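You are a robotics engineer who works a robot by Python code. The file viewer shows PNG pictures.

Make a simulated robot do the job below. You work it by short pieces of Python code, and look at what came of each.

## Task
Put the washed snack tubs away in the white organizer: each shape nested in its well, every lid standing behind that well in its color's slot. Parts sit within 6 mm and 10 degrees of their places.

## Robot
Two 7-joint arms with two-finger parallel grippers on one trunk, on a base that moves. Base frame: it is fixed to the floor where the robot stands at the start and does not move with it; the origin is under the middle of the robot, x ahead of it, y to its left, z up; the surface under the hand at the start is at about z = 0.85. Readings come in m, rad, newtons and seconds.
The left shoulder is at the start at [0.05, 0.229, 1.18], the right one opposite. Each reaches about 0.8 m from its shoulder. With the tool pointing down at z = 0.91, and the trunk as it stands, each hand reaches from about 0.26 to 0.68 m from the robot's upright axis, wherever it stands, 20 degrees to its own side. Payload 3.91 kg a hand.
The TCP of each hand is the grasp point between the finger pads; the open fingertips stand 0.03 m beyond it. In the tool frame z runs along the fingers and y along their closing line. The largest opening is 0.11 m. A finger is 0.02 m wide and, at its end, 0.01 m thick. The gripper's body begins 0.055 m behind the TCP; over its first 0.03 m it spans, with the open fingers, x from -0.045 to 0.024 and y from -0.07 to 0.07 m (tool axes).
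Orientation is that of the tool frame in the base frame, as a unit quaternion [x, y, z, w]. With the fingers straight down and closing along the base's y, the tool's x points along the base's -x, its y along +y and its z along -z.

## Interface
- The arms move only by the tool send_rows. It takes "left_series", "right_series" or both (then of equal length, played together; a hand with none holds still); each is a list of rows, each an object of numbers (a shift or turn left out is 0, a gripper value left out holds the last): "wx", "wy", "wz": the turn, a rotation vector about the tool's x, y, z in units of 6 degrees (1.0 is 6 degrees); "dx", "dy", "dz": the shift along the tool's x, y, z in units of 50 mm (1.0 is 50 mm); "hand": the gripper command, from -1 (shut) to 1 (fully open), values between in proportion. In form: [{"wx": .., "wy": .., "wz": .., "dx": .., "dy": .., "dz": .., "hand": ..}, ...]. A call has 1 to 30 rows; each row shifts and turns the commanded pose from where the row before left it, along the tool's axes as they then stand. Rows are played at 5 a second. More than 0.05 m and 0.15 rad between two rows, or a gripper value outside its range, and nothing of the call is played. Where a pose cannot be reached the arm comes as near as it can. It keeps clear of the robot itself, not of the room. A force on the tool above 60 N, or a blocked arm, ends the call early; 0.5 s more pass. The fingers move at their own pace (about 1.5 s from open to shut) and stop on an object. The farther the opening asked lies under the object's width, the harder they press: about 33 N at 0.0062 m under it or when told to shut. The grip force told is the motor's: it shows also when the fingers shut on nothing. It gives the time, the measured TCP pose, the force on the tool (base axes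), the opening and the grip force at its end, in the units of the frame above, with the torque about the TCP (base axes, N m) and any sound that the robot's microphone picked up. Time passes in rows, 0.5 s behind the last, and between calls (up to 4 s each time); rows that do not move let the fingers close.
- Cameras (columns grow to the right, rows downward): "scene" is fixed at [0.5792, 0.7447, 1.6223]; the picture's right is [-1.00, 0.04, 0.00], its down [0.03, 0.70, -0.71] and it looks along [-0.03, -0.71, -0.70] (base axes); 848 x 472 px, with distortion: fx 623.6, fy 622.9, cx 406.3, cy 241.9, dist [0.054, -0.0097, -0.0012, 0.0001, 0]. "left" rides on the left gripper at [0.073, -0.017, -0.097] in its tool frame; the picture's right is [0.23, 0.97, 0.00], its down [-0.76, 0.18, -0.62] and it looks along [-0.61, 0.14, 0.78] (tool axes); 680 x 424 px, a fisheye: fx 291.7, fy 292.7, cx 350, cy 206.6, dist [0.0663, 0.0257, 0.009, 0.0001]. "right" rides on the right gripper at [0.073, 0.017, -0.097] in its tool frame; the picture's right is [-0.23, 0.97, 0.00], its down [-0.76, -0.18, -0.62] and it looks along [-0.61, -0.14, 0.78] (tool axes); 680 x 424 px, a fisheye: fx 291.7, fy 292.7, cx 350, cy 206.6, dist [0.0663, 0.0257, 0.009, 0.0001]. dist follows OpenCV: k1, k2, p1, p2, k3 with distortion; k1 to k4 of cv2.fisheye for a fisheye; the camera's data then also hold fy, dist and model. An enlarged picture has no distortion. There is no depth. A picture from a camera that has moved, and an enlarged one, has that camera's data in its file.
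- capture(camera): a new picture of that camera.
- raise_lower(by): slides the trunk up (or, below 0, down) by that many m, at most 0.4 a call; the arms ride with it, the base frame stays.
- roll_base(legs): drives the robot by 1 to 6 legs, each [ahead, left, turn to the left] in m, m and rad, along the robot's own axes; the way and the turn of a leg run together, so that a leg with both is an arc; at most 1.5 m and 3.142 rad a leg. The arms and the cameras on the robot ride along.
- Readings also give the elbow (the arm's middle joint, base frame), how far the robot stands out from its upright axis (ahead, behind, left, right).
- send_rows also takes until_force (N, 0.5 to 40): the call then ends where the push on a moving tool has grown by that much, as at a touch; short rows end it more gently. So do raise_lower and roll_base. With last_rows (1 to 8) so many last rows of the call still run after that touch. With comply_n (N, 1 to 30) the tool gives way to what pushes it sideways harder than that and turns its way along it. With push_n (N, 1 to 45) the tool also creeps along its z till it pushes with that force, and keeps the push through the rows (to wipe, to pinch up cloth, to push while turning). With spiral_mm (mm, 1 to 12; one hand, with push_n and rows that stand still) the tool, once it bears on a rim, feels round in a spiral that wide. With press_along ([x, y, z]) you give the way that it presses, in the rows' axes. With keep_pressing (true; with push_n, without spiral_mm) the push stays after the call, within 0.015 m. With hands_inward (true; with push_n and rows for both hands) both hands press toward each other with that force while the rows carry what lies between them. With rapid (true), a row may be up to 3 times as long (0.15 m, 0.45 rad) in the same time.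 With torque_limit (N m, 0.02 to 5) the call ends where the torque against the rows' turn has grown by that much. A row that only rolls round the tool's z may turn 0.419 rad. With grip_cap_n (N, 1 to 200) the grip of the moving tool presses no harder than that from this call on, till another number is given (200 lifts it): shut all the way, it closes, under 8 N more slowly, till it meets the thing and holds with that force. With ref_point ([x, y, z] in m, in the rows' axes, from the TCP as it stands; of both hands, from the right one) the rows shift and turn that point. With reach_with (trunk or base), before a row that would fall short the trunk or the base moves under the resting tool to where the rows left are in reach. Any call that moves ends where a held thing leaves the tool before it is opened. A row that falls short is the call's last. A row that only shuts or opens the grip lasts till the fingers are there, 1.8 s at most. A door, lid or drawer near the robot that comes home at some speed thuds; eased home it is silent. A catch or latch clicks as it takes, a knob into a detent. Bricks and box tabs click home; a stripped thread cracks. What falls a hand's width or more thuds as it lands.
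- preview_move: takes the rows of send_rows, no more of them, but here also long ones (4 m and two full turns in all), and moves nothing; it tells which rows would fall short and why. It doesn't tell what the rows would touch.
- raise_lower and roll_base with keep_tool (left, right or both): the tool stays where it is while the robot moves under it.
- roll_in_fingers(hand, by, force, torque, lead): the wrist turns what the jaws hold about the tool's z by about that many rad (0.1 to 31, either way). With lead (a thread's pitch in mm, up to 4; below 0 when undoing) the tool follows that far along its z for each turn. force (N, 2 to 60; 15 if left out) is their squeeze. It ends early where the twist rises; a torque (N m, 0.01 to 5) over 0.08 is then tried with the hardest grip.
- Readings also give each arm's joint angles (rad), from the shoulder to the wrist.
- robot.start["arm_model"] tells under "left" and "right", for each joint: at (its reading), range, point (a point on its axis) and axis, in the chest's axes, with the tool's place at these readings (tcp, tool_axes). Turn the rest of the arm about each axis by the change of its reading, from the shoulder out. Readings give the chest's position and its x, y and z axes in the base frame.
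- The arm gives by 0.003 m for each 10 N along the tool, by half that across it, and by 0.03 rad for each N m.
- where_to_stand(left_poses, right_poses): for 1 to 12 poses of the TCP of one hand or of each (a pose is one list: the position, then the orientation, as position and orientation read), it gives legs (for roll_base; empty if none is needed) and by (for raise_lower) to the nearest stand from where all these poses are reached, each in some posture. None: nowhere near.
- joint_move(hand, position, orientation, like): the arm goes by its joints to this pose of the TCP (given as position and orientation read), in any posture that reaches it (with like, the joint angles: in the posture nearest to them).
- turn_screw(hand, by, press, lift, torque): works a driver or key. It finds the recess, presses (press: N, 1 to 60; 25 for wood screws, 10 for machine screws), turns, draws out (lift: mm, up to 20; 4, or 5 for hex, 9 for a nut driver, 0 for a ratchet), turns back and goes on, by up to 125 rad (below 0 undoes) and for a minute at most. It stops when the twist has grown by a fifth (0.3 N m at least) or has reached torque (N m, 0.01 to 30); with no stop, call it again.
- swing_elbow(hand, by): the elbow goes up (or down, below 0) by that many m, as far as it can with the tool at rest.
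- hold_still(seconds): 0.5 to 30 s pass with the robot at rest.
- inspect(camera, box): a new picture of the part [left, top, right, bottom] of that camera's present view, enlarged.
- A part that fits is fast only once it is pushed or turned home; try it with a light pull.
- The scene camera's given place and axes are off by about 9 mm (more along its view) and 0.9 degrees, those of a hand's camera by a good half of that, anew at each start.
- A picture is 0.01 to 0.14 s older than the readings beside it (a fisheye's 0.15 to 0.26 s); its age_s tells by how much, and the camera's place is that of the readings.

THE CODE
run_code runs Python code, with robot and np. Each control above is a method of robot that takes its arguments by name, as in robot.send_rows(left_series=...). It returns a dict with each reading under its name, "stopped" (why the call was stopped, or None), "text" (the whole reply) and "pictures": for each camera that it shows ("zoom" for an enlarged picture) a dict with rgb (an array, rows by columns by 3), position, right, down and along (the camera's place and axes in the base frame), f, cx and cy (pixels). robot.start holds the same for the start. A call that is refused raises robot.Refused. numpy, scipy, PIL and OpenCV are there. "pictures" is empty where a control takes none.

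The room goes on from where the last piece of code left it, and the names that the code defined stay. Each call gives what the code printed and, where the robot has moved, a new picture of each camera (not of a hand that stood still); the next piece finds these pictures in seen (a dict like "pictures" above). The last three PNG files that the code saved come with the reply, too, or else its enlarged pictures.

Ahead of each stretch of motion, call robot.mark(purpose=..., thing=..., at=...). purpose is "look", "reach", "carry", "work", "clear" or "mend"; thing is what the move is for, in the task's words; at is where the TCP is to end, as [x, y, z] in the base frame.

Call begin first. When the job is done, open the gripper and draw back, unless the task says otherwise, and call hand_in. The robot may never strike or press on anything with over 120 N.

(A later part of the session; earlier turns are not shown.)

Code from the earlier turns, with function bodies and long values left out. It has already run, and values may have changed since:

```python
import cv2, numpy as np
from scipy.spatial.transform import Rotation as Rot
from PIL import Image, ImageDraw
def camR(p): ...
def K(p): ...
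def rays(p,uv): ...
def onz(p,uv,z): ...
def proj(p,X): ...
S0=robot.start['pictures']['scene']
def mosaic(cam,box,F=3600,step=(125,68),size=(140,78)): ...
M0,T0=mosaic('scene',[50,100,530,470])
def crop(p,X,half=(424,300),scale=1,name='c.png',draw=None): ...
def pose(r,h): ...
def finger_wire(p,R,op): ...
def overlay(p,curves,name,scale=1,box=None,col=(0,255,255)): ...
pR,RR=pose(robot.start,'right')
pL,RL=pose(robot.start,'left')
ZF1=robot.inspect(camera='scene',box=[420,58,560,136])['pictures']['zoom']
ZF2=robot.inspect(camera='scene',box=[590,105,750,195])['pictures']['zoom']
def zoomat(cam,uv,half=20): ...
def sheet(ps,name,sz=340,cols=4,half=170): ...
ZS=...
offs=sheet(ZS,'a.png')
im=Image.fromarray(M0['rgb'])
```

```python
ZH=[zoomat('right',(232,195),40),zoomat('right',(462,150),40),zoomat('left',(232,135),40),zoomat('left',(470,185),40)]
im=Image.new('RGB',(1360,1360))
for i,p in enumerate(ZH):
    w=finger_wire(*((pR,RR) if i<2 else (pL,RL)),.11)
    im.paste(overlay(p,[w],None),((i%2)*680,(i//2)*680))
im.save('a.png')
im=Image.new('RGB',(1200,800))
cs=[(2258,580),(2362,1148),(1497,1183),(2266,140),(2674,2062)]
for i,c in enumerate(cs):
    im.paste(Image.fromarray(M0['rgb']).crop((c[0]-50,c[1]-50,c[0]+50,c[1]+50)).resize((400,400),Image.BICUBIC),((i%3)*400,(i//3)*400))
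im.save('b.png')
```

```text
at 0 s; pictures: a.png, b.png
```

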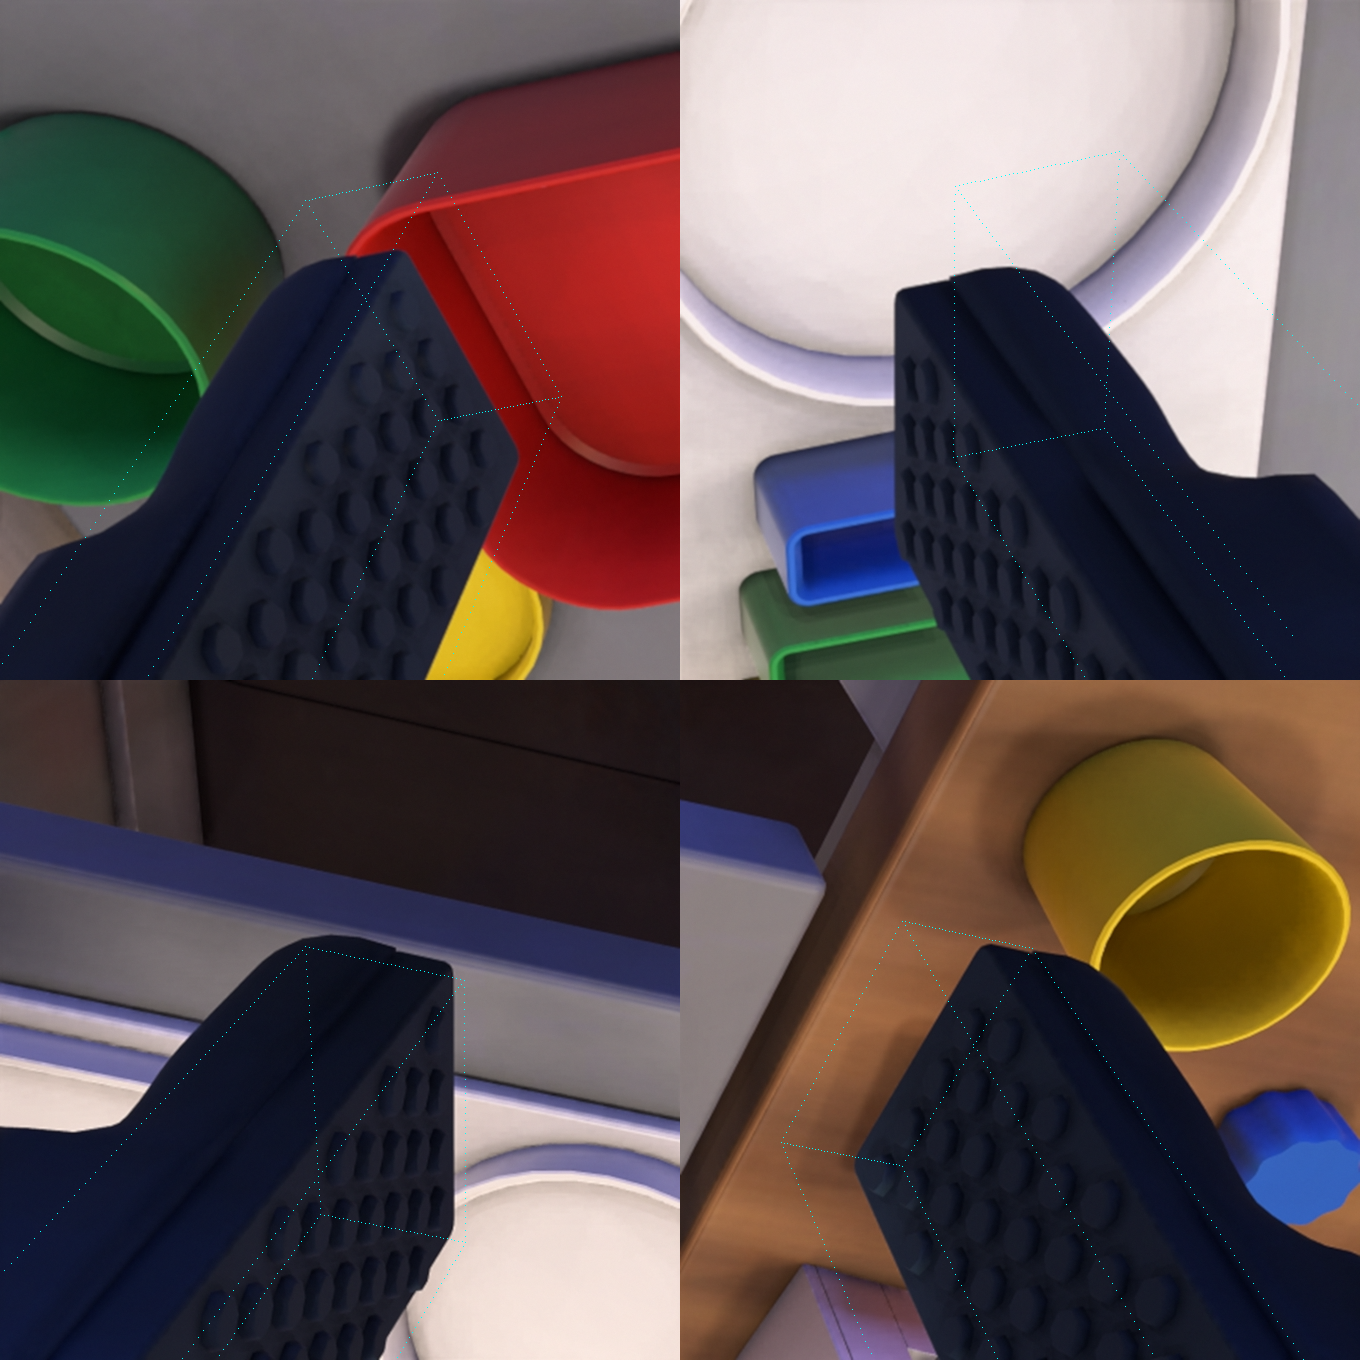

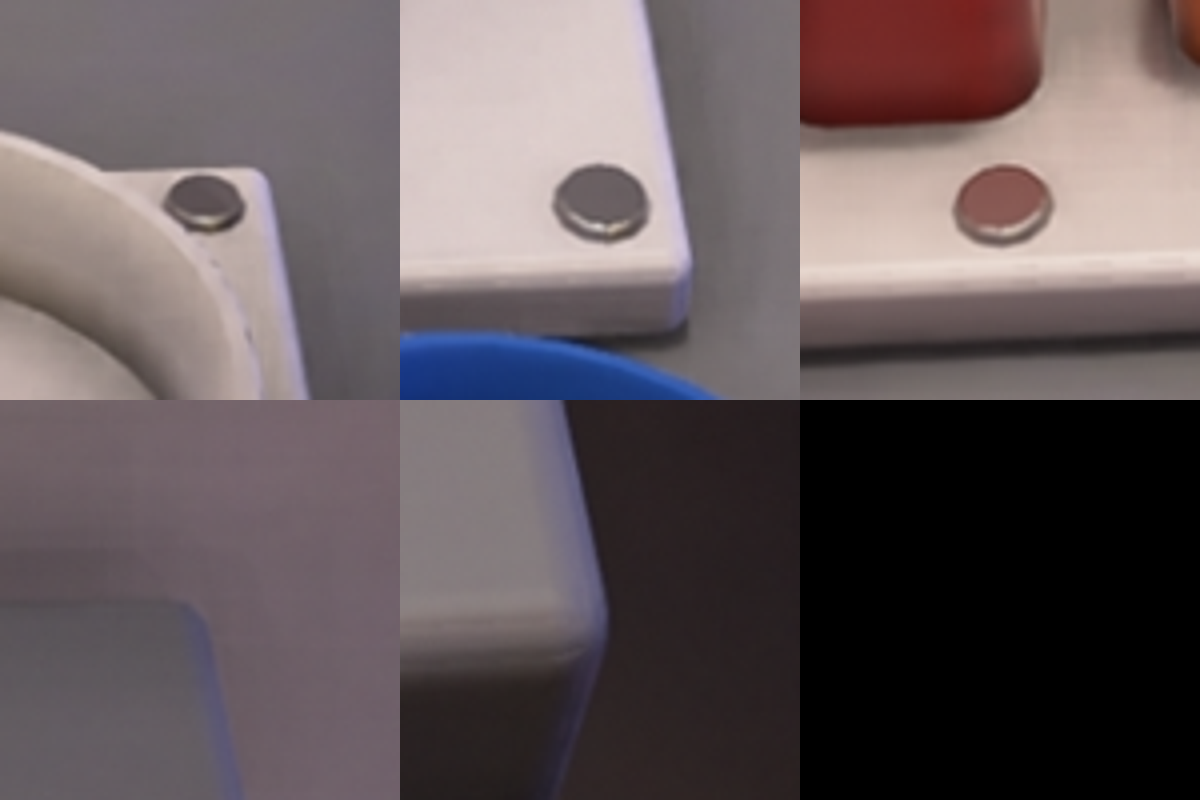

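```python
from scipy.optimize import least_squares
def corr(p,d):
    q=dict(p); R=camR(p); R=R/np.linalg.norm(R,axis=1)[:,None]
    U,_,Vt=np.linalg.svd(R); R=U@Vt
    q['position']=np.array(p['position'],float)+R.T@d[:3]
    R2=Rot.from_rotvec(d[3:]).as_matrix()@R
    q['right'],q['down'],q['along']=R2
    return q
def T(p,R,a): return p+R@np.array(a,float)
up=lambda uv,s:(np.array(uv,float)+0.5)/s-0.5
known=[('scene',ZF1,T(pR,RR,[0,-.055,.03]),up((496,241),1.5)),('scene',ZF1,T(pR,RR,[0,.0645,.0295]),up((600,628),1.5)),
('scene',ZF2,T(pL,RL,[0,-.055,.03]),up((342.5,182),1.5)),('scene',ZF2,T(pL,RL,[0,.0645,.0295]),up((615,666),1.5)),
('right',ZH[0],T(pR,RR,[.01,-.055,.03]),(404,248)),('right',ZH[0],T(pR,RR,[-.01,-.055,.03]),(520,458)),
('right',ZH[1],T(pR,RR,[.01,.055,.03]),(215,289)),('right',ZH[1],T(pR,RR,[-.01,.055,.03]),(217,555)),
('left',ZH[2],T(pL,RL,[.01,-.055,.03]),(453,283)),('left',ZH[2],T(pL,RL,[-.01,-.055,.03]),(454,548)),
('left',ZH[3],T(pL,RL,[.01,.055,.03]),(306,262)),('left',ZH[3],T(pL,RL,[-.01,.055,.03]),(173,485))]
mc=lambda c,uv:np.array(c)-50+up(uv,4)
tie=[(0,'right',ZS[0],(354,362),.0003),(1,'right',ZS[1],(309,372),.0003),(0,'left',ZS[4],(369,370),.0003),(1,'left',ZS[5],(365,363),.0003),(2,'left',ZS[6],(366,307),.0003),
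(0,'scene',M0,mc(cs[0],(205,198)),.0002),(1,'scene',M0,mc(cs[1],(202,197)),.0002),(2,'scene',M0,mc(cs[2],(203,198)),.0002),
(3,'right',ZS[2],(342,379),.0015),(3,'left',ZS[8],(348,370),.0015),(3,'scene',M0,mc(cs[3],(200,208)),.001),
(4,'left',ZS[7],(345,383),.0015),(4,'scene',M0,mc(cs[4],(203,232)),.001)]
CI={'scene':0,'left':1,'right':2}
def angres(p,X,uv):
    d=rays(p,[uv])[0]; v=X-p['position']; v=v/np.linalg.norm(v)
    return (camR(p)@(v-d))
def prior(D):
    return np.r_[D[0,:2]/.005,D[0,2]/.009,D[0,3:]/np.radians(.6),D[1,:3]/.003,D[1,3:]/np.radians(.35),D[2,:3]/.003,D[2,3:]/np.radians(.35)]
def ptres(D,P):
    r=[]
    for c,p,X,uv in known:
        r+=list(angres(corr(p,D[CI[c]]),X,uv)/(.0008 if c=='scene' else .002))
    for i,c,p,uv,s in tie:
        r+=list(angres(corr(p,D[CI[c]]),P[i],uv)/(s+.0004))
    r+=[(P[0,2]-P[1,2])/.0002,(P[0,2]-P[2,2])/.0002,(P[3,2]-P[4,2])/.0005]
    return np.array(r)
def f(x):
    D=x[:18].reshape(3,6);P=x[18:].reshape(-1,3)
    return np.r_[ptres(D,P),prior(D)]
x0=np.r_[np.zeros(18),np.array([[.47,-.14,.856],[.47,.1,.856],[.7,.1,.856],[.44,-.39,.85],[.43,.37,.85]]).ravel()]
s=least_squares(f,x0,x_scale=.01); D=s.x[:18].reshape(3,6);P=s.x[18:].reshape(-1,3)
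print(D[:,:3]*1000,np.degrees(D[:,3:]),P,s.cost,sep='\n'); print(s.fun.round(1))
C=np.linalg.inv(s.jac.T@s.jac); print(np.sqrt(np.diag(C))[18:].reshape(-1,3))
```

```text
[[ 0.4829 -3.2748  8.7146]
 [-0.5638 -1.7442  8.0524]
 [ 2.2459 -5.7881 -2.3833]]
[[-0.2811 -1.5217 -0.0496]
 [ 0.1229  0.6098  0.6468]
 [ 0.1127 -0.3858  0.4221]]
[[ 0.4366 -0.1507  0.8565]
 [ 0.4335  0.0917  0.8565]
 [ 0.672   0.0936  0.8565]
 [ 0.4054 -0.4189  0.8461]
 [ 0.3959  0.3584  0.8461]]
28.57032734472827
[ 0.3 -0.7 -0.2  0.1 -1.9 -0.4  0.1  1.1  0.1 -0.7 -0.3  0.3 -0.2  0.  -0.1  1.1  1.3  0.4 -0.3 -0.1  0.1 -0.6 -1.8  0.   0.4 -0.9 -0.1  0.4  1.9  0.5  0.1
 -1.4 -0.2 -0.4  0.6  0.2 -0.5  0.1 -0.   0.8  0.4 -0.3  0.5  0.1  0.4 -1.1 -0.5 -0.3 -0.4  0.4 -0.1  0.1  0.6  0.   0.1  0.5 -0.   0.4  0.5  0.  -0.4  0.
 -0.3  0.4 -0.1  0.6 -0.3  0.   0.   0.6 -0.3 -0.2 -0.6 -0.5  0.3  0.1  0.   0.1  0.1 -0.7  1.  -0.5 -2.5 -0.1 -0.2 -0.6  2.7  0.4  1.7  1.8  0.7 -1.9 -0.8
  0.3 -1.1  1.2]
[[0.0008 0.0011 0.0014]
 [0.0009 0.0008 0.0013]
 [0.0015 0.0011 0.0014]
 [0.0013 0.0032 0.002 ]
 [0.0014 0.0013 0.0019]]
at 0 s; pictures: none, as the robot has not moved
```

```python
from scipy.ndimage import map_coordinates, gaussian_filter1d
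from scipy.spatial import ConvexHull
ZT=0.85
def outline(w,l,r,n=160):
    # rounded rectangle, size w (x) by l (y), corner radius r; points and normals
    r=min(r,w/2,l/2); a=w/2-r;b=l/2-r; m=n//8; P=[];N=[]
    for k,(sx,sy) in enumerate([(1,1),(-1,1),(-1,-1),(1,-1)]):
        t=k*np.pi/2+np.linspace(0,np.pi/2,m,endpoint=False); nn=np.c_[np.cos(t),np.sin(t)]
        P.append([sx*a,sy*b]+r*nn);N.append(nn)
        sx2,sy2=[(-1,1),(-1,-1),(1,-1),(1,1)][k]; e=np.array([np.cos((k+1)*np.pi/2),np.sin((k+1)*np.pi/2)])
        P.append(np.linspace([sx*a,sy*b]+r*e,[sx2*a,sy2*b]+r*e,m,endpoint=False));N.append(np.tile(e,(m,1)))
    return np.vstack(P),np.vstack(N)
def shape_pts(o,n=160,inset=0):
    if o['round']:
        t=np.linspace(0,2*np.pi,n,endpoint=False);N=np.c_[np.cos(t),np.sin(t)];P=N*(o['w']/2-inset)
    else: P,N=outline(o['w']-2*inset,o.get('l',o['w'])-2*inset,max(o['r']-inset,1e-4),n)
    c,s=np.cos(o['yaw']),np.sin(o['yaw']);Rz=np.array([[c,-s],[s,c]])
    return P@Rz.T+[o['x'],o['y']],N@Rz.T
def sil(o,campos,sel=None,z0=None):
    z0=o.get('z',ZT) if z0 is None else z0
    P,N=shape_pts(o)
    if sel is None: sel=((np.array(campos[:2])-P)*N).sum(1)>0
    X=np.c_[P,np.where(sel,z0,z0+o['h'])]
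    return X,np.c_[N,np.zeros(len(N))],sel
def chroma(rgb):
    a=rgb.astype(np.float32)+6; return a/a.sum(2,keepdims=True)
COL={'R':(200,40,35),'O':(215,95,25),'Y':(210,170,30),'G':(30,130,55),'B':(30,75,180)}
def cdir(c):
    v=np.array(COL[c],float)+6; return v/v.sum()
def search(p,X,N,col,win,ch=None):
    ch=p.setdefault('ch',None)
    if ch is None: ch=p['ch']=chroma(p['rgb'])
    uv=proj(p,X); Tn=np.c_[-N[:,1],N[:,0],N[:,2]*0]
    t=proj(p,X+Tn*1e-4)-uv; t/=np.linalg.norm(t,axis=1)[:,None]; n=np.c_[t[:,1],-t[:,0]]
    sg=np.sign(((proj(p,X+N*1e-4)-uv)*n).sum(1)); n*=sg[:,None]
    ss=np.arange(-win-4,win+4.01,.5); q=uv[:,None]+n[:,None]*ss[None,:,None]
    H,W=ch.shape[:2]; inside=(q[...,0].min(1)>0)&(q[...,1].min(1)>0)&(q[...,0].max(1)<W-1)&(q[...,1].max(1)<H-1)
    v=np.stack([map_coordinates(ch[...,k],[q[...,1],q[...,0]],order=1) for k in range(3)],-1)
    d=cdir(col)-1/3; L=np.linalg.norm(d); d/=L
    sig=(v-1/3)@d/L; perp=np.linalg.norm((v-1/3)-((v-1/3)@d)[...,None]*d,axis=-1)/L
    g=-gaussian_filter1d(sig,2,axis=1,order=1); g[:,:8]=0;g[:,-8:]=0
    i=g.argmax(1); ar=np.arange(len(i)); io=np.clip(i+8,0,len(ss)-1); ii=np.clip(i-8,0,len(ss)-1)
    ok=inside&(sig[ar,ii]>.4)&(sig[ar,io]<.3)&(perp[ar,io]<.35)&(perp[ar,ii]<.6)&(i>8)&(i<len(ss)-9)
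    return uv+n*ss[i][:,None],n,ok
def fit_obj(o,ps,keys,wins=(30,15,6,4),verbose=False):
    o=dict(o)
    for win in wins:
        obs=[]
        for p in ps:
            X,N,sel=sil(o,p['position']); q,n,ok=search(p,X,N,o['col'],win); obs.append((p,sel,q,n,ok))
        def f(x):
            oo=dict(o);oo.update(zip(keys,x));r=[]
            for p,sel,q,n,ok in obs:
                X,_,_=sil(oo,p['position'],sel); r.append((((proj(p,X)-q)*n).sum(1)*np.linalg.norm(X-p['position'],axis=1)/p['f']*1000)[ok])
            return np.concatenate(r+[(x-x0)*1e-2])
        x0=np.array([o[k] for k in keys]); s=least_squares(f,x0,x_scale=[.1 if k=='yaw' else .005 for k in keys],loss='soft_l1',f_scale=.3)
        o.update(zip(keys,s.x))
    o['rms']=float(np.sqrt(np.mean(s.fun**2)));o['n']=len(s.fun);o['obs']=obs
    return o
def show(o): return ' '.join(f"{k}={o[k]*1000:.1f}" for k in('x','y','w','h','r') if k in o)+f" yaw={np.degrees(o['yaw']):.1f} rms={o.get('rms',0):.2f} n={o.get('n')}"
Mc=corr(M0,D[0]); Sc=corr(S0,D[0])
W0={'R':.105,'O':.091,'Y':.077,'G':.063,'B':.049}
init={'lRO':(443,115),'lSB':(448,200),'lRY':(853,114),'lSG':(493,321),'lRG':(379,434),'lSO':(596,434),'lRB':(326,559),'lSY':(186,851),'lRR':(445,868),'lSR':(826,768),
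'tSY':(671,84),'tRG':(986,62),'tSR':(947,162),'tRO':(661,187),'tRY':(330,251),'tSB':(638,279),'tSO':(556,594),'tSG':(188,638),'tRB':(1167,635),'tRR':(1128,809)}
OB={}
for k,uv in init.items():
    lid=k[0]=='l'; h=.008 if lid else .045; c=onz(Mc,[np.array(uv)*2],ZT+h)[0]; w=W0[k[2]]+(.006 if lid else 0)
    o=dict(x=c[0],y=c[1],w=w,h=h,r=w*.22,yaw=np.radians(20) if k=='lSR' else 0.,round=k[1]=='R',col=k[2])
    OB[k]=fit_obj(o,[Mc],['x','y','w','h']+([] if o['round'] else ['r','yaw']))
for k in sorted(OB): print(k,show(OB[k]))
def wire(o,z0=None):
    z0=o.get('z',ZT) if z0 is None else z0
    P,_=shape_pts(o,480); return [np.c_[P,np.full(len(P),z0)],np.c_[P,np.full(len(P),z0+o['h'])]]
overlay(Mc,sum([wire(o) for o in OB.values()],[]),'a.png',.5)
```

```text
lRB x=906.6 y=59.5 w=61.7 h=8.7 r=12.1 yaw=0.0 rms=0.05 n=155
lRG x=895.7 y=-37.8 w=73.5 h=8.8 r=15.2 yaw=0.0 rms=0.07 n=141
lRO x=911.8 y=-364.2 w=97.7 h=8.9 r=21.3 yaw=0.0 rms=0.18 n=162
lRR x=808.7 y=257.8 w=109.6 h=9.0 r=24.4 yaw=0.0 rms=0.14 n=156
lRY x=616.6 y=-355.5 w=85.7 h=8.7 r=18.3 yaw=0.0 rms=0.16 n=129
lSB x=891.7 y=-263.8 w=61.6 h=9.0 r=15.8 yaw=-6.9 rms=0.09 n=163
lSG x=843.4 y=-137.0 w=71.6 h=10.1 r=17.3 yaw=3.5 rms=0.28 n=154
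lSO x=767.0 y=-31.0 w=96.3 h=10.2 r=24.5 yaw=-1.1 rms=0.26 n=163
lSR x=628.2 y=209.4 w=108.7 h=9.9 r=28.2 yaw=20.5 rms=0.21 n=157
lSY x=933.0 y=243.2 w=85.9 h=9.0 r=22.5 yaw=0.1 rms=0.07 n=166
tRB x=452.5 y=160.2 w=55.3 h=42.2 r=10.8 yaw=0.0 rms=0.32 n=121
tRG x=519.5 y=-364.0 w=67.4 h=42.6 r=13.9 yaw=0.0 rms=0.13 n=91
tRO x=741.5 y=-225.5 w=89.9 h=45.2 r=20.0 yaw=0.0 rms=0.42 n=79
tRR x=483.0 y=262.8 w=103.9 h=41.3 r=23.1 yaw=0.0 rms=0.21 n=135
tRY x=943.4 y=-165.0 w=77.7 h=45.3 r=16.9 yaw=0.0 rms=0.40 n=162
tSB x=748.1 y=-129.8 w=55.2 h=44.4 r=14.0 yaw=4.7 rms=0.24 n=108
tSG x=950.3 y=140.1 w=67.9 h=42.5 r=16.1 yaw=1.2 rms=0.16 n=131
tSO x=767.1 y=119.6 w=92.3 h=42.2 r=23.4 yaw=-0.6 rms=0.23 n=138
tSR x=551.9 y=-245.7 w=104.0 h=43.8 r=27.7 yaw=0.3 rms=0.21 n=123
tSY x=743.7 y=-344.3 w=80.6 h=43.2 r=21.0 yaw=9.7 rms=0.24 n=117
at 0 s; pictures: a.png
```

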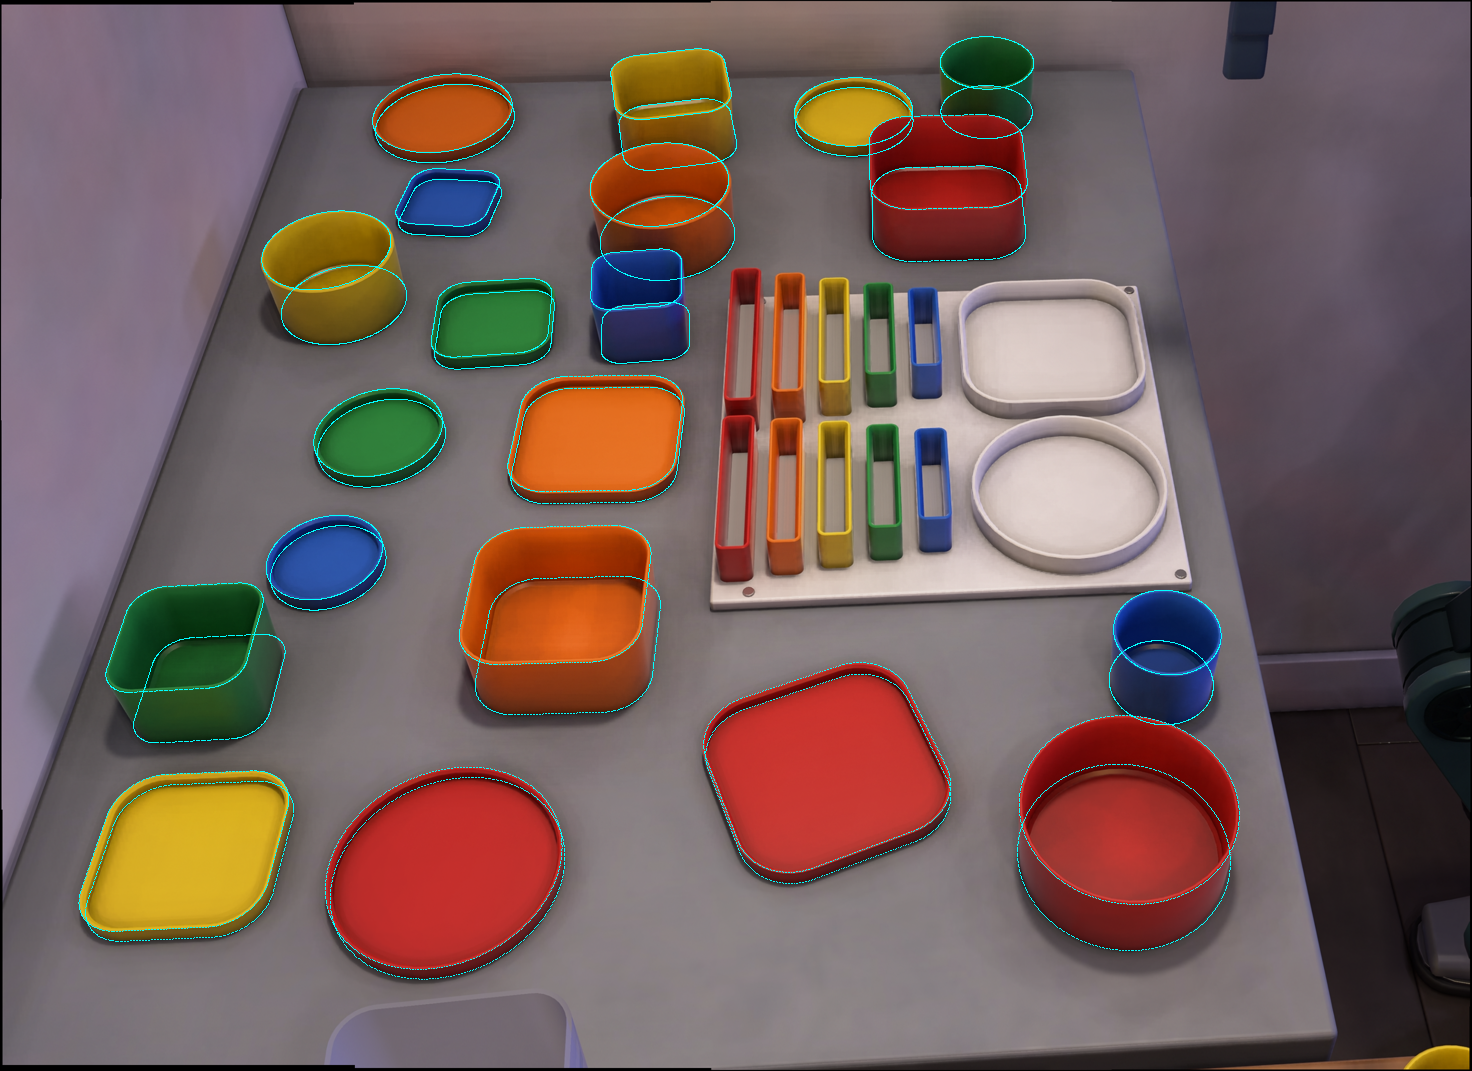

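```python
for nm,uv,z in [('baseboard foot',(497,347),0),('baseboard foot2',(538,345),0)]:
    print(nm,onz(Sc,[uv],z))
def ony(p,uv,y):
    d=rays(p,uv); o=np.array(p['position'],float); return o+d*((y-o[1])/d[:,1])[:,None]
for y in (-.25,-.2,-.15,-.1): print('knee R',y,ony(Sc,[(539,325),(562,347)],y))
for y in (.1,.15,.2,.25): print('knee L',y,ony(Sc,[(564,425),(600,462)],y))
print('table back',onz(Mc,[(604,178),(10,1800)],ZT), 'wall R',onz(Mc,[(620,174),(2250,138)],ZT))
Z1=robot.inspect(camera='scene',box=[480,150,848,472])['pictures']['zoom']
Z2=robot.inspect(camera='left',box=[20,0,300,200])['pictures']['zoom']
Z3=robot.inspect(camera='left',box=[330,0,680,220])['pictures']['zoom']
```

```text
baseboard foot [[ 0.19   -0.4289 -0.    ]]
baseboard foot2 [[ 0.0582 -0.4309  0.    ]]
knee R -0.25 [[ 0.1506 -0.25    0.3379]
 [ 0.0711 -0.25    0.2378]]
knee R -0.2 [[ 0.1723 -0.2     0.4028]
 [ 0.0968 -0.2     0.3078]]
knee R -0.15 [[ 0.194  -0.15    0.4677]
 [ 0.1225 -0.15    0.3778]]
knee R -0.1 [[ 0.2157 -0.1     0.5327]
 [ 0.1482 -0.1     0.4478]]
knee L 0.1 [[0.1953 0.1    0.4578]
 [0.0812 0.1    0.288 ]]
knee L 0.15 [[0.2254 0.15   0.549 ]
 [0.1203 0.15   0.3926]]
knee L 0.2 [[0.2555 0.2    0.6403]
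 [0.1594 0.2    0.4971]]
knee L 0.25 [[0.2856 0.25   0.7315]
 [0.1984 0.25   0.6017]]
table back [[ 1.0234 -0.4101  0.85  ]
 [ 1.0145  0.2618  0.85  ]] wall R [[ 1.0181 -0.4126  0.85  ]
 [ 0.4115 -0.4159  0.85  ]]
at 0 s; pictures: 050_zoom.png, 051_zoom.png, 052_zoom.png
```

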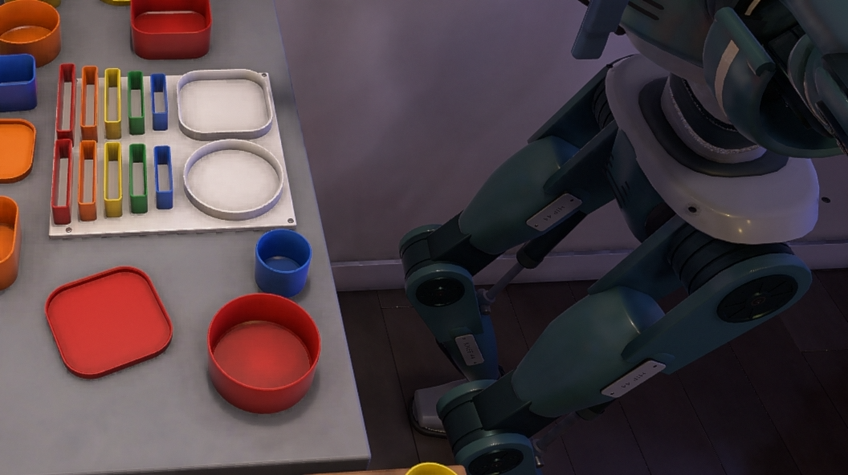

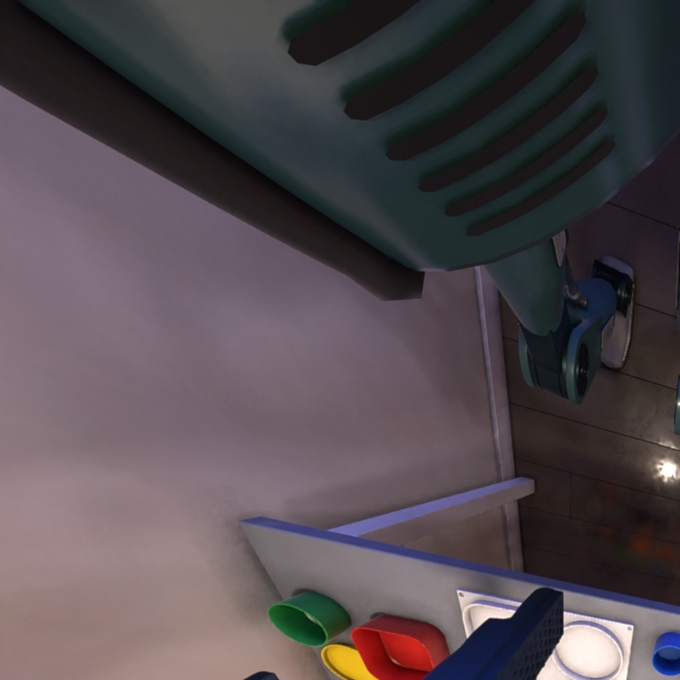

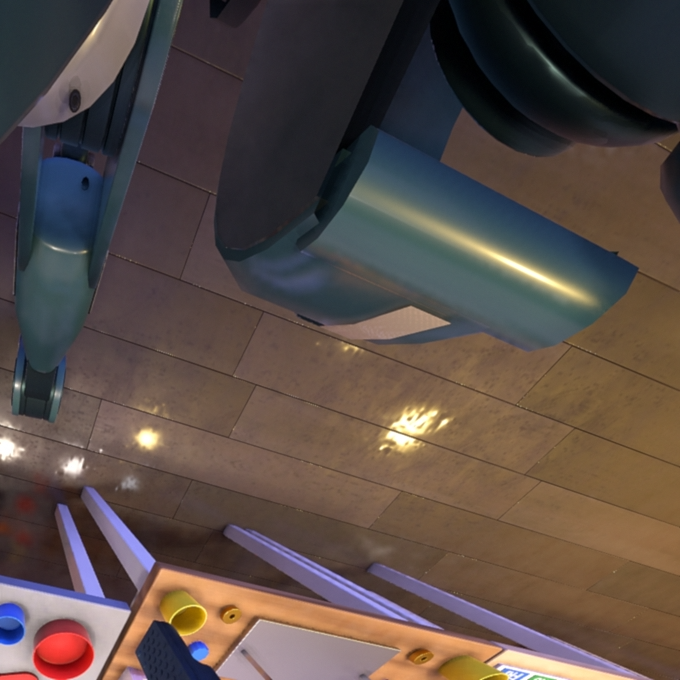

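```python
ZP=0.8558
o0=np.array([1274,425])
def a2m(uv): return (np.array(uv,float)+.5)/1.3-.5+o0
sl={'SR':((286,146),(270,489),(276,565)),'SO':((399,158),(393,465),(398,548)),'SY':((513,170),(513,443),(518,528)),'SG':((628,184),(633,421),(637,505)),'SB':((743,197),(752,399),(755,484)),
'RR':((267,529),(249,873),(258,960)),'RO':((390,535),(385,856),(391,943)),'RY':((514,543),(515,838),(519,924)),'RG':((639,551),(645,819),(648,904)),'RB':((763,562),(773,797),(777,883))}
SL={}
for k,(far,near,foot) in sl.items():
    ft=onz(Mc,[a2m(foot)],ZP)[0]; nt=ony(Mc,[a2m(near)],ft[1])[0]; fr=onz(Mc,[a2m(far)],nt[2])[0]
    print(k,ft,nt,fr,'len',nt[1]-fr[1])
    fr=onz(Mc,[a2m(far)],ZP+.030)[0]; nt=onz(Mc,[a2m(near)],ZP+.030)[0]
    o=dict(x=(fr[0]+nt[0])/2,y=(fr[1]+nt[1])/2,w=.019,l=nt[1]-fr[1],h=.030,r=.004,yaw=0.008,round=False,col=k[1],z=ZP)
    SL[k]=fit_obj(o,[Mc],['x','y','w','yaw'],wins=(6,4))
for k,o in SL.items(): print(k,show(o),round(o['l'],4))
def toprim(o,t):
    P,_=shape_pts(o,900);Q,_=shape_pts(o,900,t);z=o['z']+o['h']
    return [np.c_[P,np.full(len(P),z)][::2],np.c_[Q,np.full(len(Q),z)][::2],np.c_[P,np.full(len(P),o['z'])][::6]]
overlay(Mc,sum([toprim(o,.002) for o in SL.values()],[]),'a.png',2.6,box=(1410,820,1930,1180))
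overlay(Mc,[],'b.png',2,box=(1880,530,2400,1180))
```

```text
SR [ 0.6813 -0.0331  0.8558] [ 0.6805 -0.0331  0.8801] [ 0.6825 -0.154   0.8801] len 0.1209759853589234
SO [ 0.6535 -0.0374  0.8558] [ 0.6528 -0.0374  0.8823] [ 0.6546 -0.1457  0.8823] len 0.10829001805790683
SY [ 0.626  -0.0429  0.8558] [ 0.6257 -0.0429  0.883 ] [ 0.6268 -0.1393  0.883 ] len 0.09645117441951223
SG [ 0.5984 -0.0494  0.8558] [ 0.5984 -0.0494  0.8827] [ 0.599  -0.1333  0.8827] len 0.083941111698279
SB [ 0.5707 -0.0553  0.8558] [ 0.571  -0.0553  0.883 ] [ 0.5713 -0.1269  0.883 ] len 0.07168585480665302
RR [0.6795 0.0856 0.8558] [0.6788 0.0856 0.8836] [ 0.6801 -0.0165  0.8836] len 0.10205677402575875
RO [0.6516 0.0821 0.8558] [0.6508 0.0821 0.8836] [ 0.6527 -0.0134  0.8836] len 0.095531116348608
RY [0.6245 0.078  0.8558] [0.6239 0.078  0.8833] [ 0.6251 -0.01    0.8833] len 0.08803651616909569
RG [0.5969 0.0736 0.8558] [0.5967 0.0736 0.883 ] [ 0.5973 -0.0066  0.883 ] len 0.08021712928717639
RB [0.5691 0.0689 0.8558] [0.5696 0.0689 0.8834] [ 0.5698 -0.0016  0.8834] len 0.07048876061725207
SR x=681.4 y=-87.7 w=18.2 h=30.0 r=4.0 yaw=0.7 rms=0.16 n=86 0.12
SO x=654.1 y=-88.0 w=17.9 h=30.0 r=4.0 yaw=0.3 rms=0.24 n=99 0.1078
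SY x=626.7 y=-88.2 w=17.8 h=30.0 r=4.0 yaw=0.3 rms=0.25 n=111 0.0961
SG x=598.7 y=-88.3 w=18.3 h=30.0 r=4.0 yaw=0.5 rms=0.10 n=97 0.0836
SB x=570.8 y=-88.8 w=18.0 h=30.0 r=4.0 yaw=1.1 rms=0.19 n=99 0.0714
RR x=679.7 y=34.7 w=17.8 h=30.0 r=4.0 yaw=0.3 rms=0.25 n=99 0.1018
RO x=652.2 y=34.3 w=18.1 h=30.0 r=4.0 yaw=0.4 rms=0.16 n=98 0.0952
RY x=625.1 y=36.1 w=17.8 h=30.0 r=4.0 yaw=0.4 rms=0.28 n=115 0.0877
RG x=597.1 y=36.1 w=18.3 h=30.0 r=4.0 yaw=0.6 rms=0.09 n=98 0.0799
RB x=569.3 y=35.6 w=17.9 h=30.0 r=4.0 yaw=1.1 rms=0.28 n=107 0.0703
at 0 s; pictures: a.png, b.png
```

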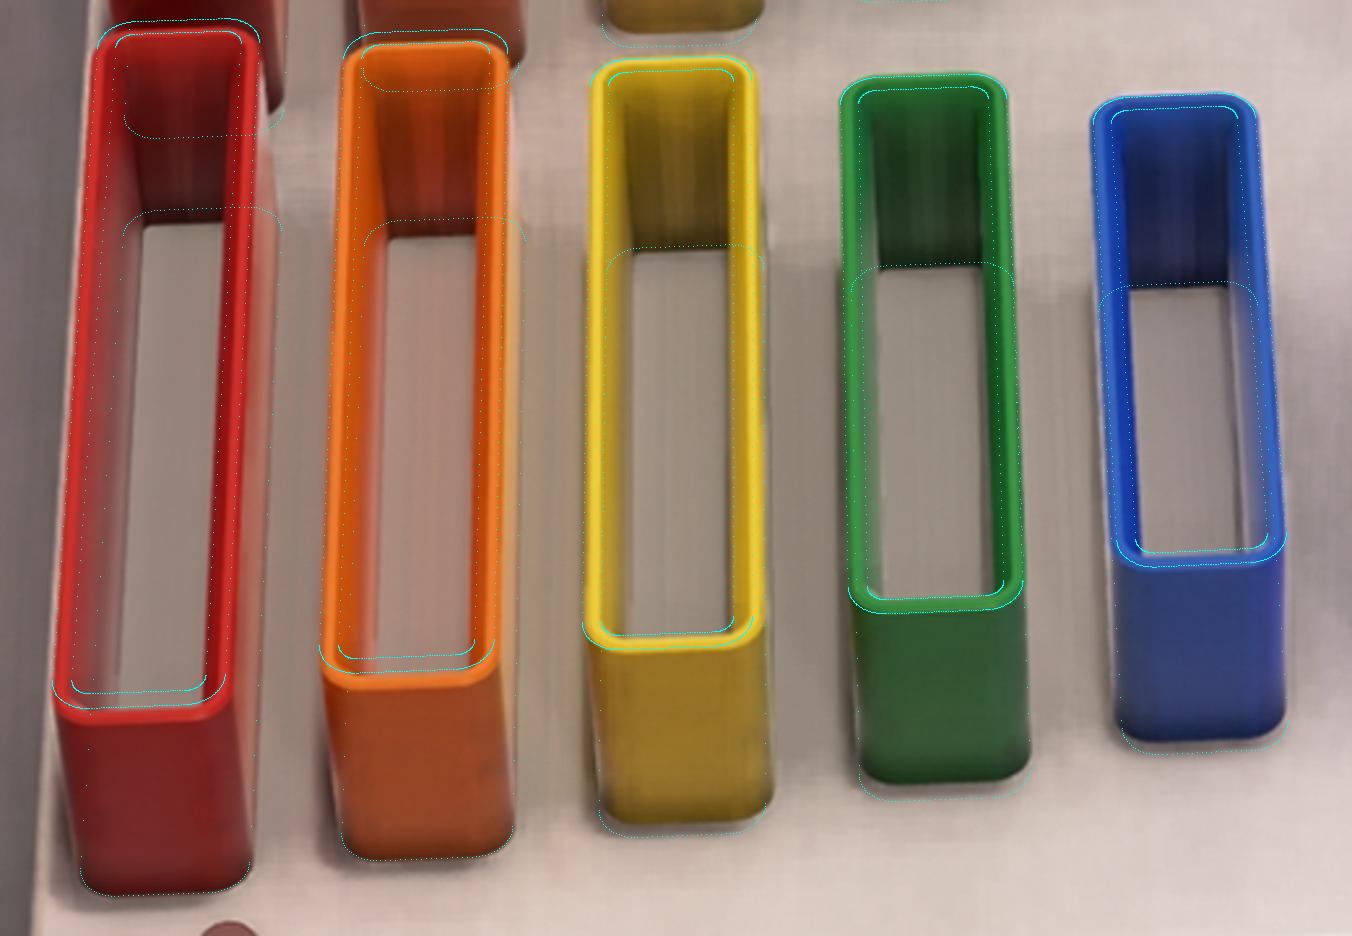

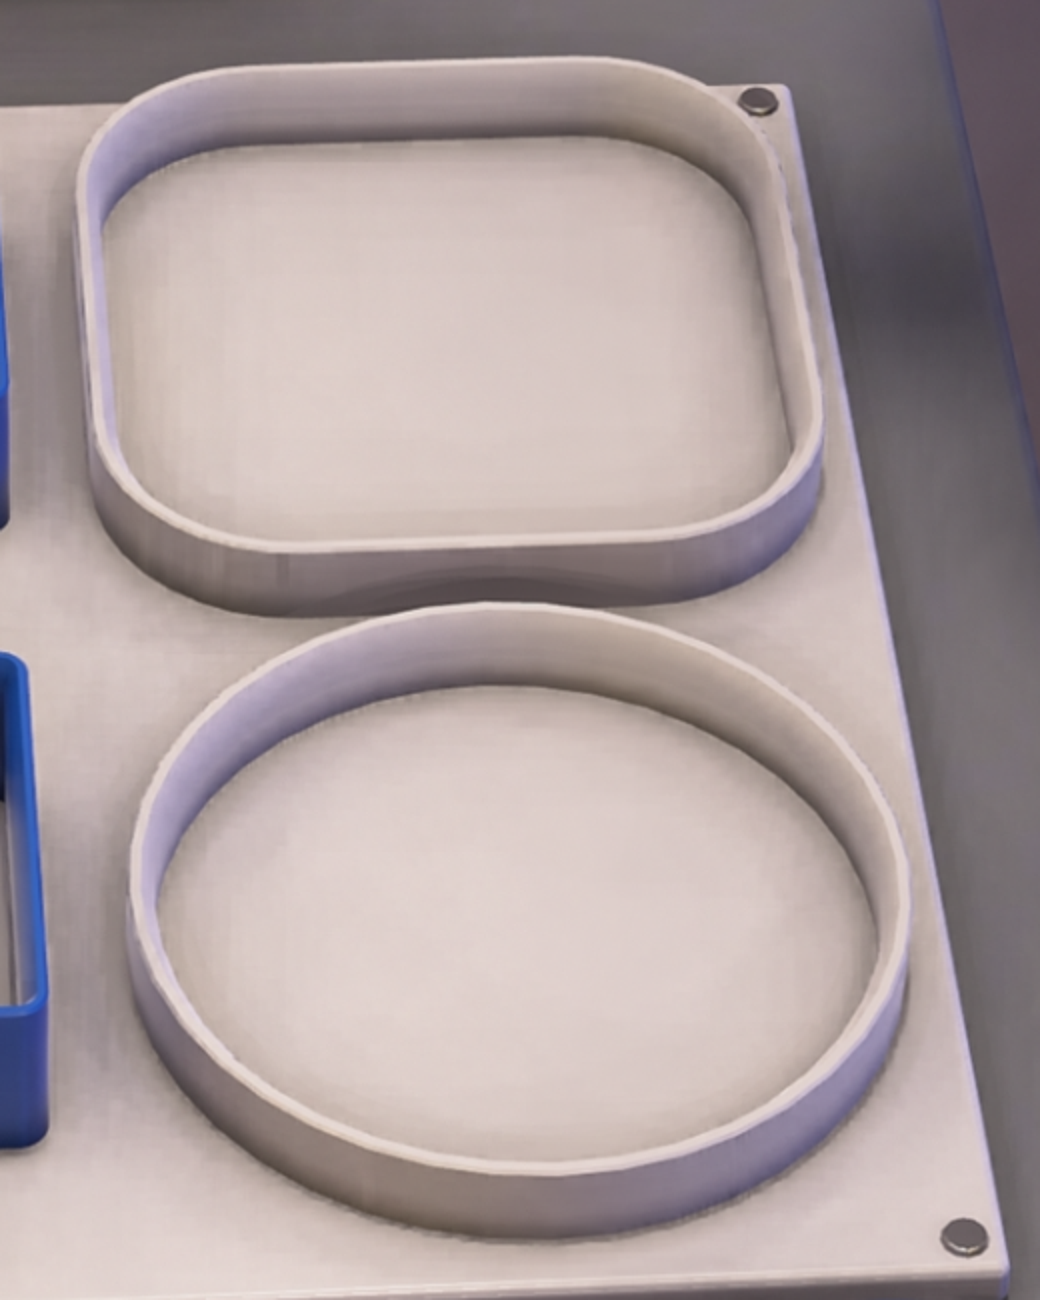

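```python
def ridge_search(p,X,N,win,t=.002):
    if 'lum' not in p or p['lum'] is None: p['lum']=p['rgb'].astype(np.float32).max(2)
    uv=proj(p,X); Tn=np.c_[-N[:,1],N[:,0],N[:,2]*0]
    tt=proj(p,X+Tn*1e-4)-uv; tt/=np.linalg.norm(tt,axis=1)[:,None]; n=np.c_[tt[:,1],-tt[:,0]]
    ss=np.arange(-win-8,win+8.01,.5); q=uv[:,None]+n[:,None]*ss[None,:,None]
    H,W=p['lum'].shape; inside=(q[...,0].min(1)>0)&(q[...,1].min(1)>0)&(q[...,0].max(1)<W-1)&(q[...,1].max(1)<H-1)
    v=map_coordinates(p['lum'],[q[...,1],q[...,0]],order=1)
    wpx=np.median(np.abs(((proj(p,X+N*t)-uv)*n).sum(1)))
    g=-gaussian_filter1d(v,max(1.5,wpx*.8),axis=1,order=2); g[:,:16]=-9;g[:,-16:]=-9
    i=g.argmax(1); ok=inside&(i>16)&(i<len(ss)-17)&(g.max(1)>.3*np.median(g.max(1)))
    return uv+n*ss[i][:,None],n,ok
def rim(o,t=.002):
    P,N=shape_pts(o,160,t/2); return np.c_[P,np.full(len(P),o.get('z',ZT)+o['h'])],np.c_[N,np.zeros(len(N))]
def fit_rim(o,ps,keys,wins=(12,6,3),t=.002):
    o=dict(o)
    for win in wins:
        X,N=rim(o,t); obs=[(p,)+ridge_search(p,X,N,win,t) for p in ps]
        def f(x):
            oo=dict(o);oo.update(zip(keys,x));X,_=rim(oo,t)
            return np.concatenate([(((proj(p,X)-q)*n).sum(1)*np.linalg.norm(X-p['position'],axis=1)/p['f']*1000)[ok] for p,q,n,ok in obs]+[(x-x0)*1e-2])
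        x0=np.array([o[k] for k in keys]); s=least_squares(f,x0,x_scale=[.1 if k=='yaw' else .005 for k in keys],loss='cauchy',f_scale=.3)
        o.update(zip(keys,s.x))
    o['rms']=float(np.median(np.abs(s.fun)));o['n']=len(s.fun);o['robs']=obs
    return o
b2m=lambda uv:up(uv,2)+[1880,530]
ft=onz(Mc,[b2m((540,1238))],ZP)[0]; print(ft,ony(Mc,[b2m((540,1174))],ft[1]))
WL={}
for k,uv in (('R',(520,880)),('S',(450,295))):
    c=onz(Mc,[b2m(uv)],ZP+.016)[0]
    WL[k]=fit_rim(dict(x=c[0],y=c[1],w=.113,h=.016,r=.031,yaw=.008,round=k=='R',z=ZP),[Mc],['x','y','w']+([] if k=='R' else ['r','yaw'])); print(k,show(WL[k]))
for k in SL:
    o=dict(SL[k]);o['h']=.028;o['y']=(-.0895 if k[0]=='S' else .034);o['w']=.0175
    SL[k]=fit_rim(o,[Mc],['x','y','l','w','yaw'],wins=(4,3,2)); print(k,show(SL[k]),round(SL[k]['l'],4))
for k in OB:
    o=fit_rim(OB[k],[Mc],['x','y','w']+([] if OB[k]['round'] else ['r','yaw']),wins=(5,3)); print(k,show(o))
overlay(Mc,[],'a.png',6,box=(1720,830,1920,1130))
overlay(Mc,sum([toprim(o,.002) for o in WL.values()],[]),'b.png',2,box=(1880,530,2400,1180))
```

```text
[0.4925 0.0888 0.8558] [[0.4931 0.0888 0.8693]]
R x=491.7 y=34.9 w=111.8 h=16.0 r=31.0 yaw=0.5 rms=0.14 n=163
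S x=493.2 y=-89.2 w=112.1 h=16.0 r=30.4 yaw=0.5 rms=0.13 n=161
SR x=681.5 y=-90.1 w=18.6 h=28.0 r=4.0 yaw=0.8 rms=0.02 n=157 0.1208
SO x=653.9 y=-90.3 w=18.7 h=28.0 r=4.0 yaw=0.7 rms=0.02 n=165 0.1086
SY x=626.3 y=-90.5 w=18.8 h=28.0 r=4.0 yaw=0.7 rms=0.11 n=165 0.0965
SG x=598.7 y=-90.8 w=18.4 h=28.0 r=4.0 yaw=0.7 rms=0.02 n=165 0.0849
SB x=571.0 y=-90.9 w=18.4 h=28.0 r=4.0 yaw=0.8 rms=0.03 n=165 0.0725
RR x=679.8 y=34.5 w=18.4 h=28.0 r=4.0 yaw=0.7 rms=0.02 n=144 0.103
RO x=652.3 y=34.4 w=18.6 h=28.0 r=4.0 yaw=0.7 rms=0.04 n=165 0.0961
RY x=624.7 y=34.1 w=18.8 h=28.0 r=4.0 yaw=0.7 rms=0.03 n=165 0.0887
RG x=597.1 y=34.8 w=18.4 h=28.0 r=4.0 yaw=0.7 rms=0.13 n=118 0.0788
RB x=569.4 y=34.0 w=18.4 h=28.0 r=4.0 yaw=0.7 rms=0.13 n=117 0.0707
lRO x=911.6 y=-363.6 w=98.3 h=8.9 r=21.3 yaw=0.0 rms=0.18 n=163
lSB x=891.6 y=-263.4 w=62.5 h=9.0 r=16.6 yaw=-6.8 rms=0.02 n=165
lRY x=616.7 y=-355.2 w=86.0 h=8.7 r=18.3 yaw=0.0 rms=0.04 n=135
lSG x=843.7 y=-134.9 w=71.7 h=10.1 r=19.4 yaw=3.8 rms=0.05 n=124
lRG x=895.6 y=-37.7 w=74.4 h=8.8 r=15.2 yaw=0.0 rms=0.05 n=152
lSO x=766.3 y=-30.1 w=98.3 h=10.2 r=26.3 yaw=-1.1 rms=0.07 n=165
lRB x=906.5 y=59.6 w=62.2 h=8.7 r=12.1 yaw=0.0 rms=0.01 n=163
lSY x=932.7 y=243.5 w=86.5 h=9.0 r=22.9 yaw=0.1 rms=0.12 n=165
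lRR x=808.5 y=258.0 w=110.3 h=9.0 r=24.4 yaw=0.0 rms=0.00 n=163
lSR x=628.4 y=210.0 w=110.2 h=9.9 r=29.5 yaw=20.5 rms=0.04 n=165
tSY x=743.6 y=-344.2 w=80.6 h=43.2 r=20.3 yaw=9.4 rms=0.03 n=165
tRG x=519.3 y=-364.3 w=68.0 h=42.6 r=13.9 yaw=0.0 rms=0.02 n=159
tSR x=551.9 y=-244.9 w=104.3 h=43.8 r=27.0 yaw=0.1 rms=0.04 n=148
tRO x=740.8 y=-224.1 w=92.1 h=45.2 r=20.0 yaw=0.0 rms=0.06 n=163
tRY x=942.6 y=-163.7 w=80.2 h=45.3 r=16.9 yaw=0.0 rms=0.07 n=163
tSB x=747.7 y=-128.7 w=56.1 h=44.4 r=13.4 yaw=4.2 rms=0.05 n=165
tSO x=767.1 y=119.6 w=92.6 h=42.2 r=23.2 yaw=-0.4 rms=0.02 n=165
tSG x=950.4 y=140.0 w=68.5 h=42.5 r=16.7 yaw=1.5 rms=0.01 n=165
tRB x=452.2 y=160.4 w=56.0 h=42.2 r=10.8 yaw=0.0 rms=0.01 n=163
tRR x=483.0 y=262.8 w=104.2 h=41.3 r=23.1 yaw=0.0 rms=0.01 n=163
at 0 s; pictures: a.png, b.png
```

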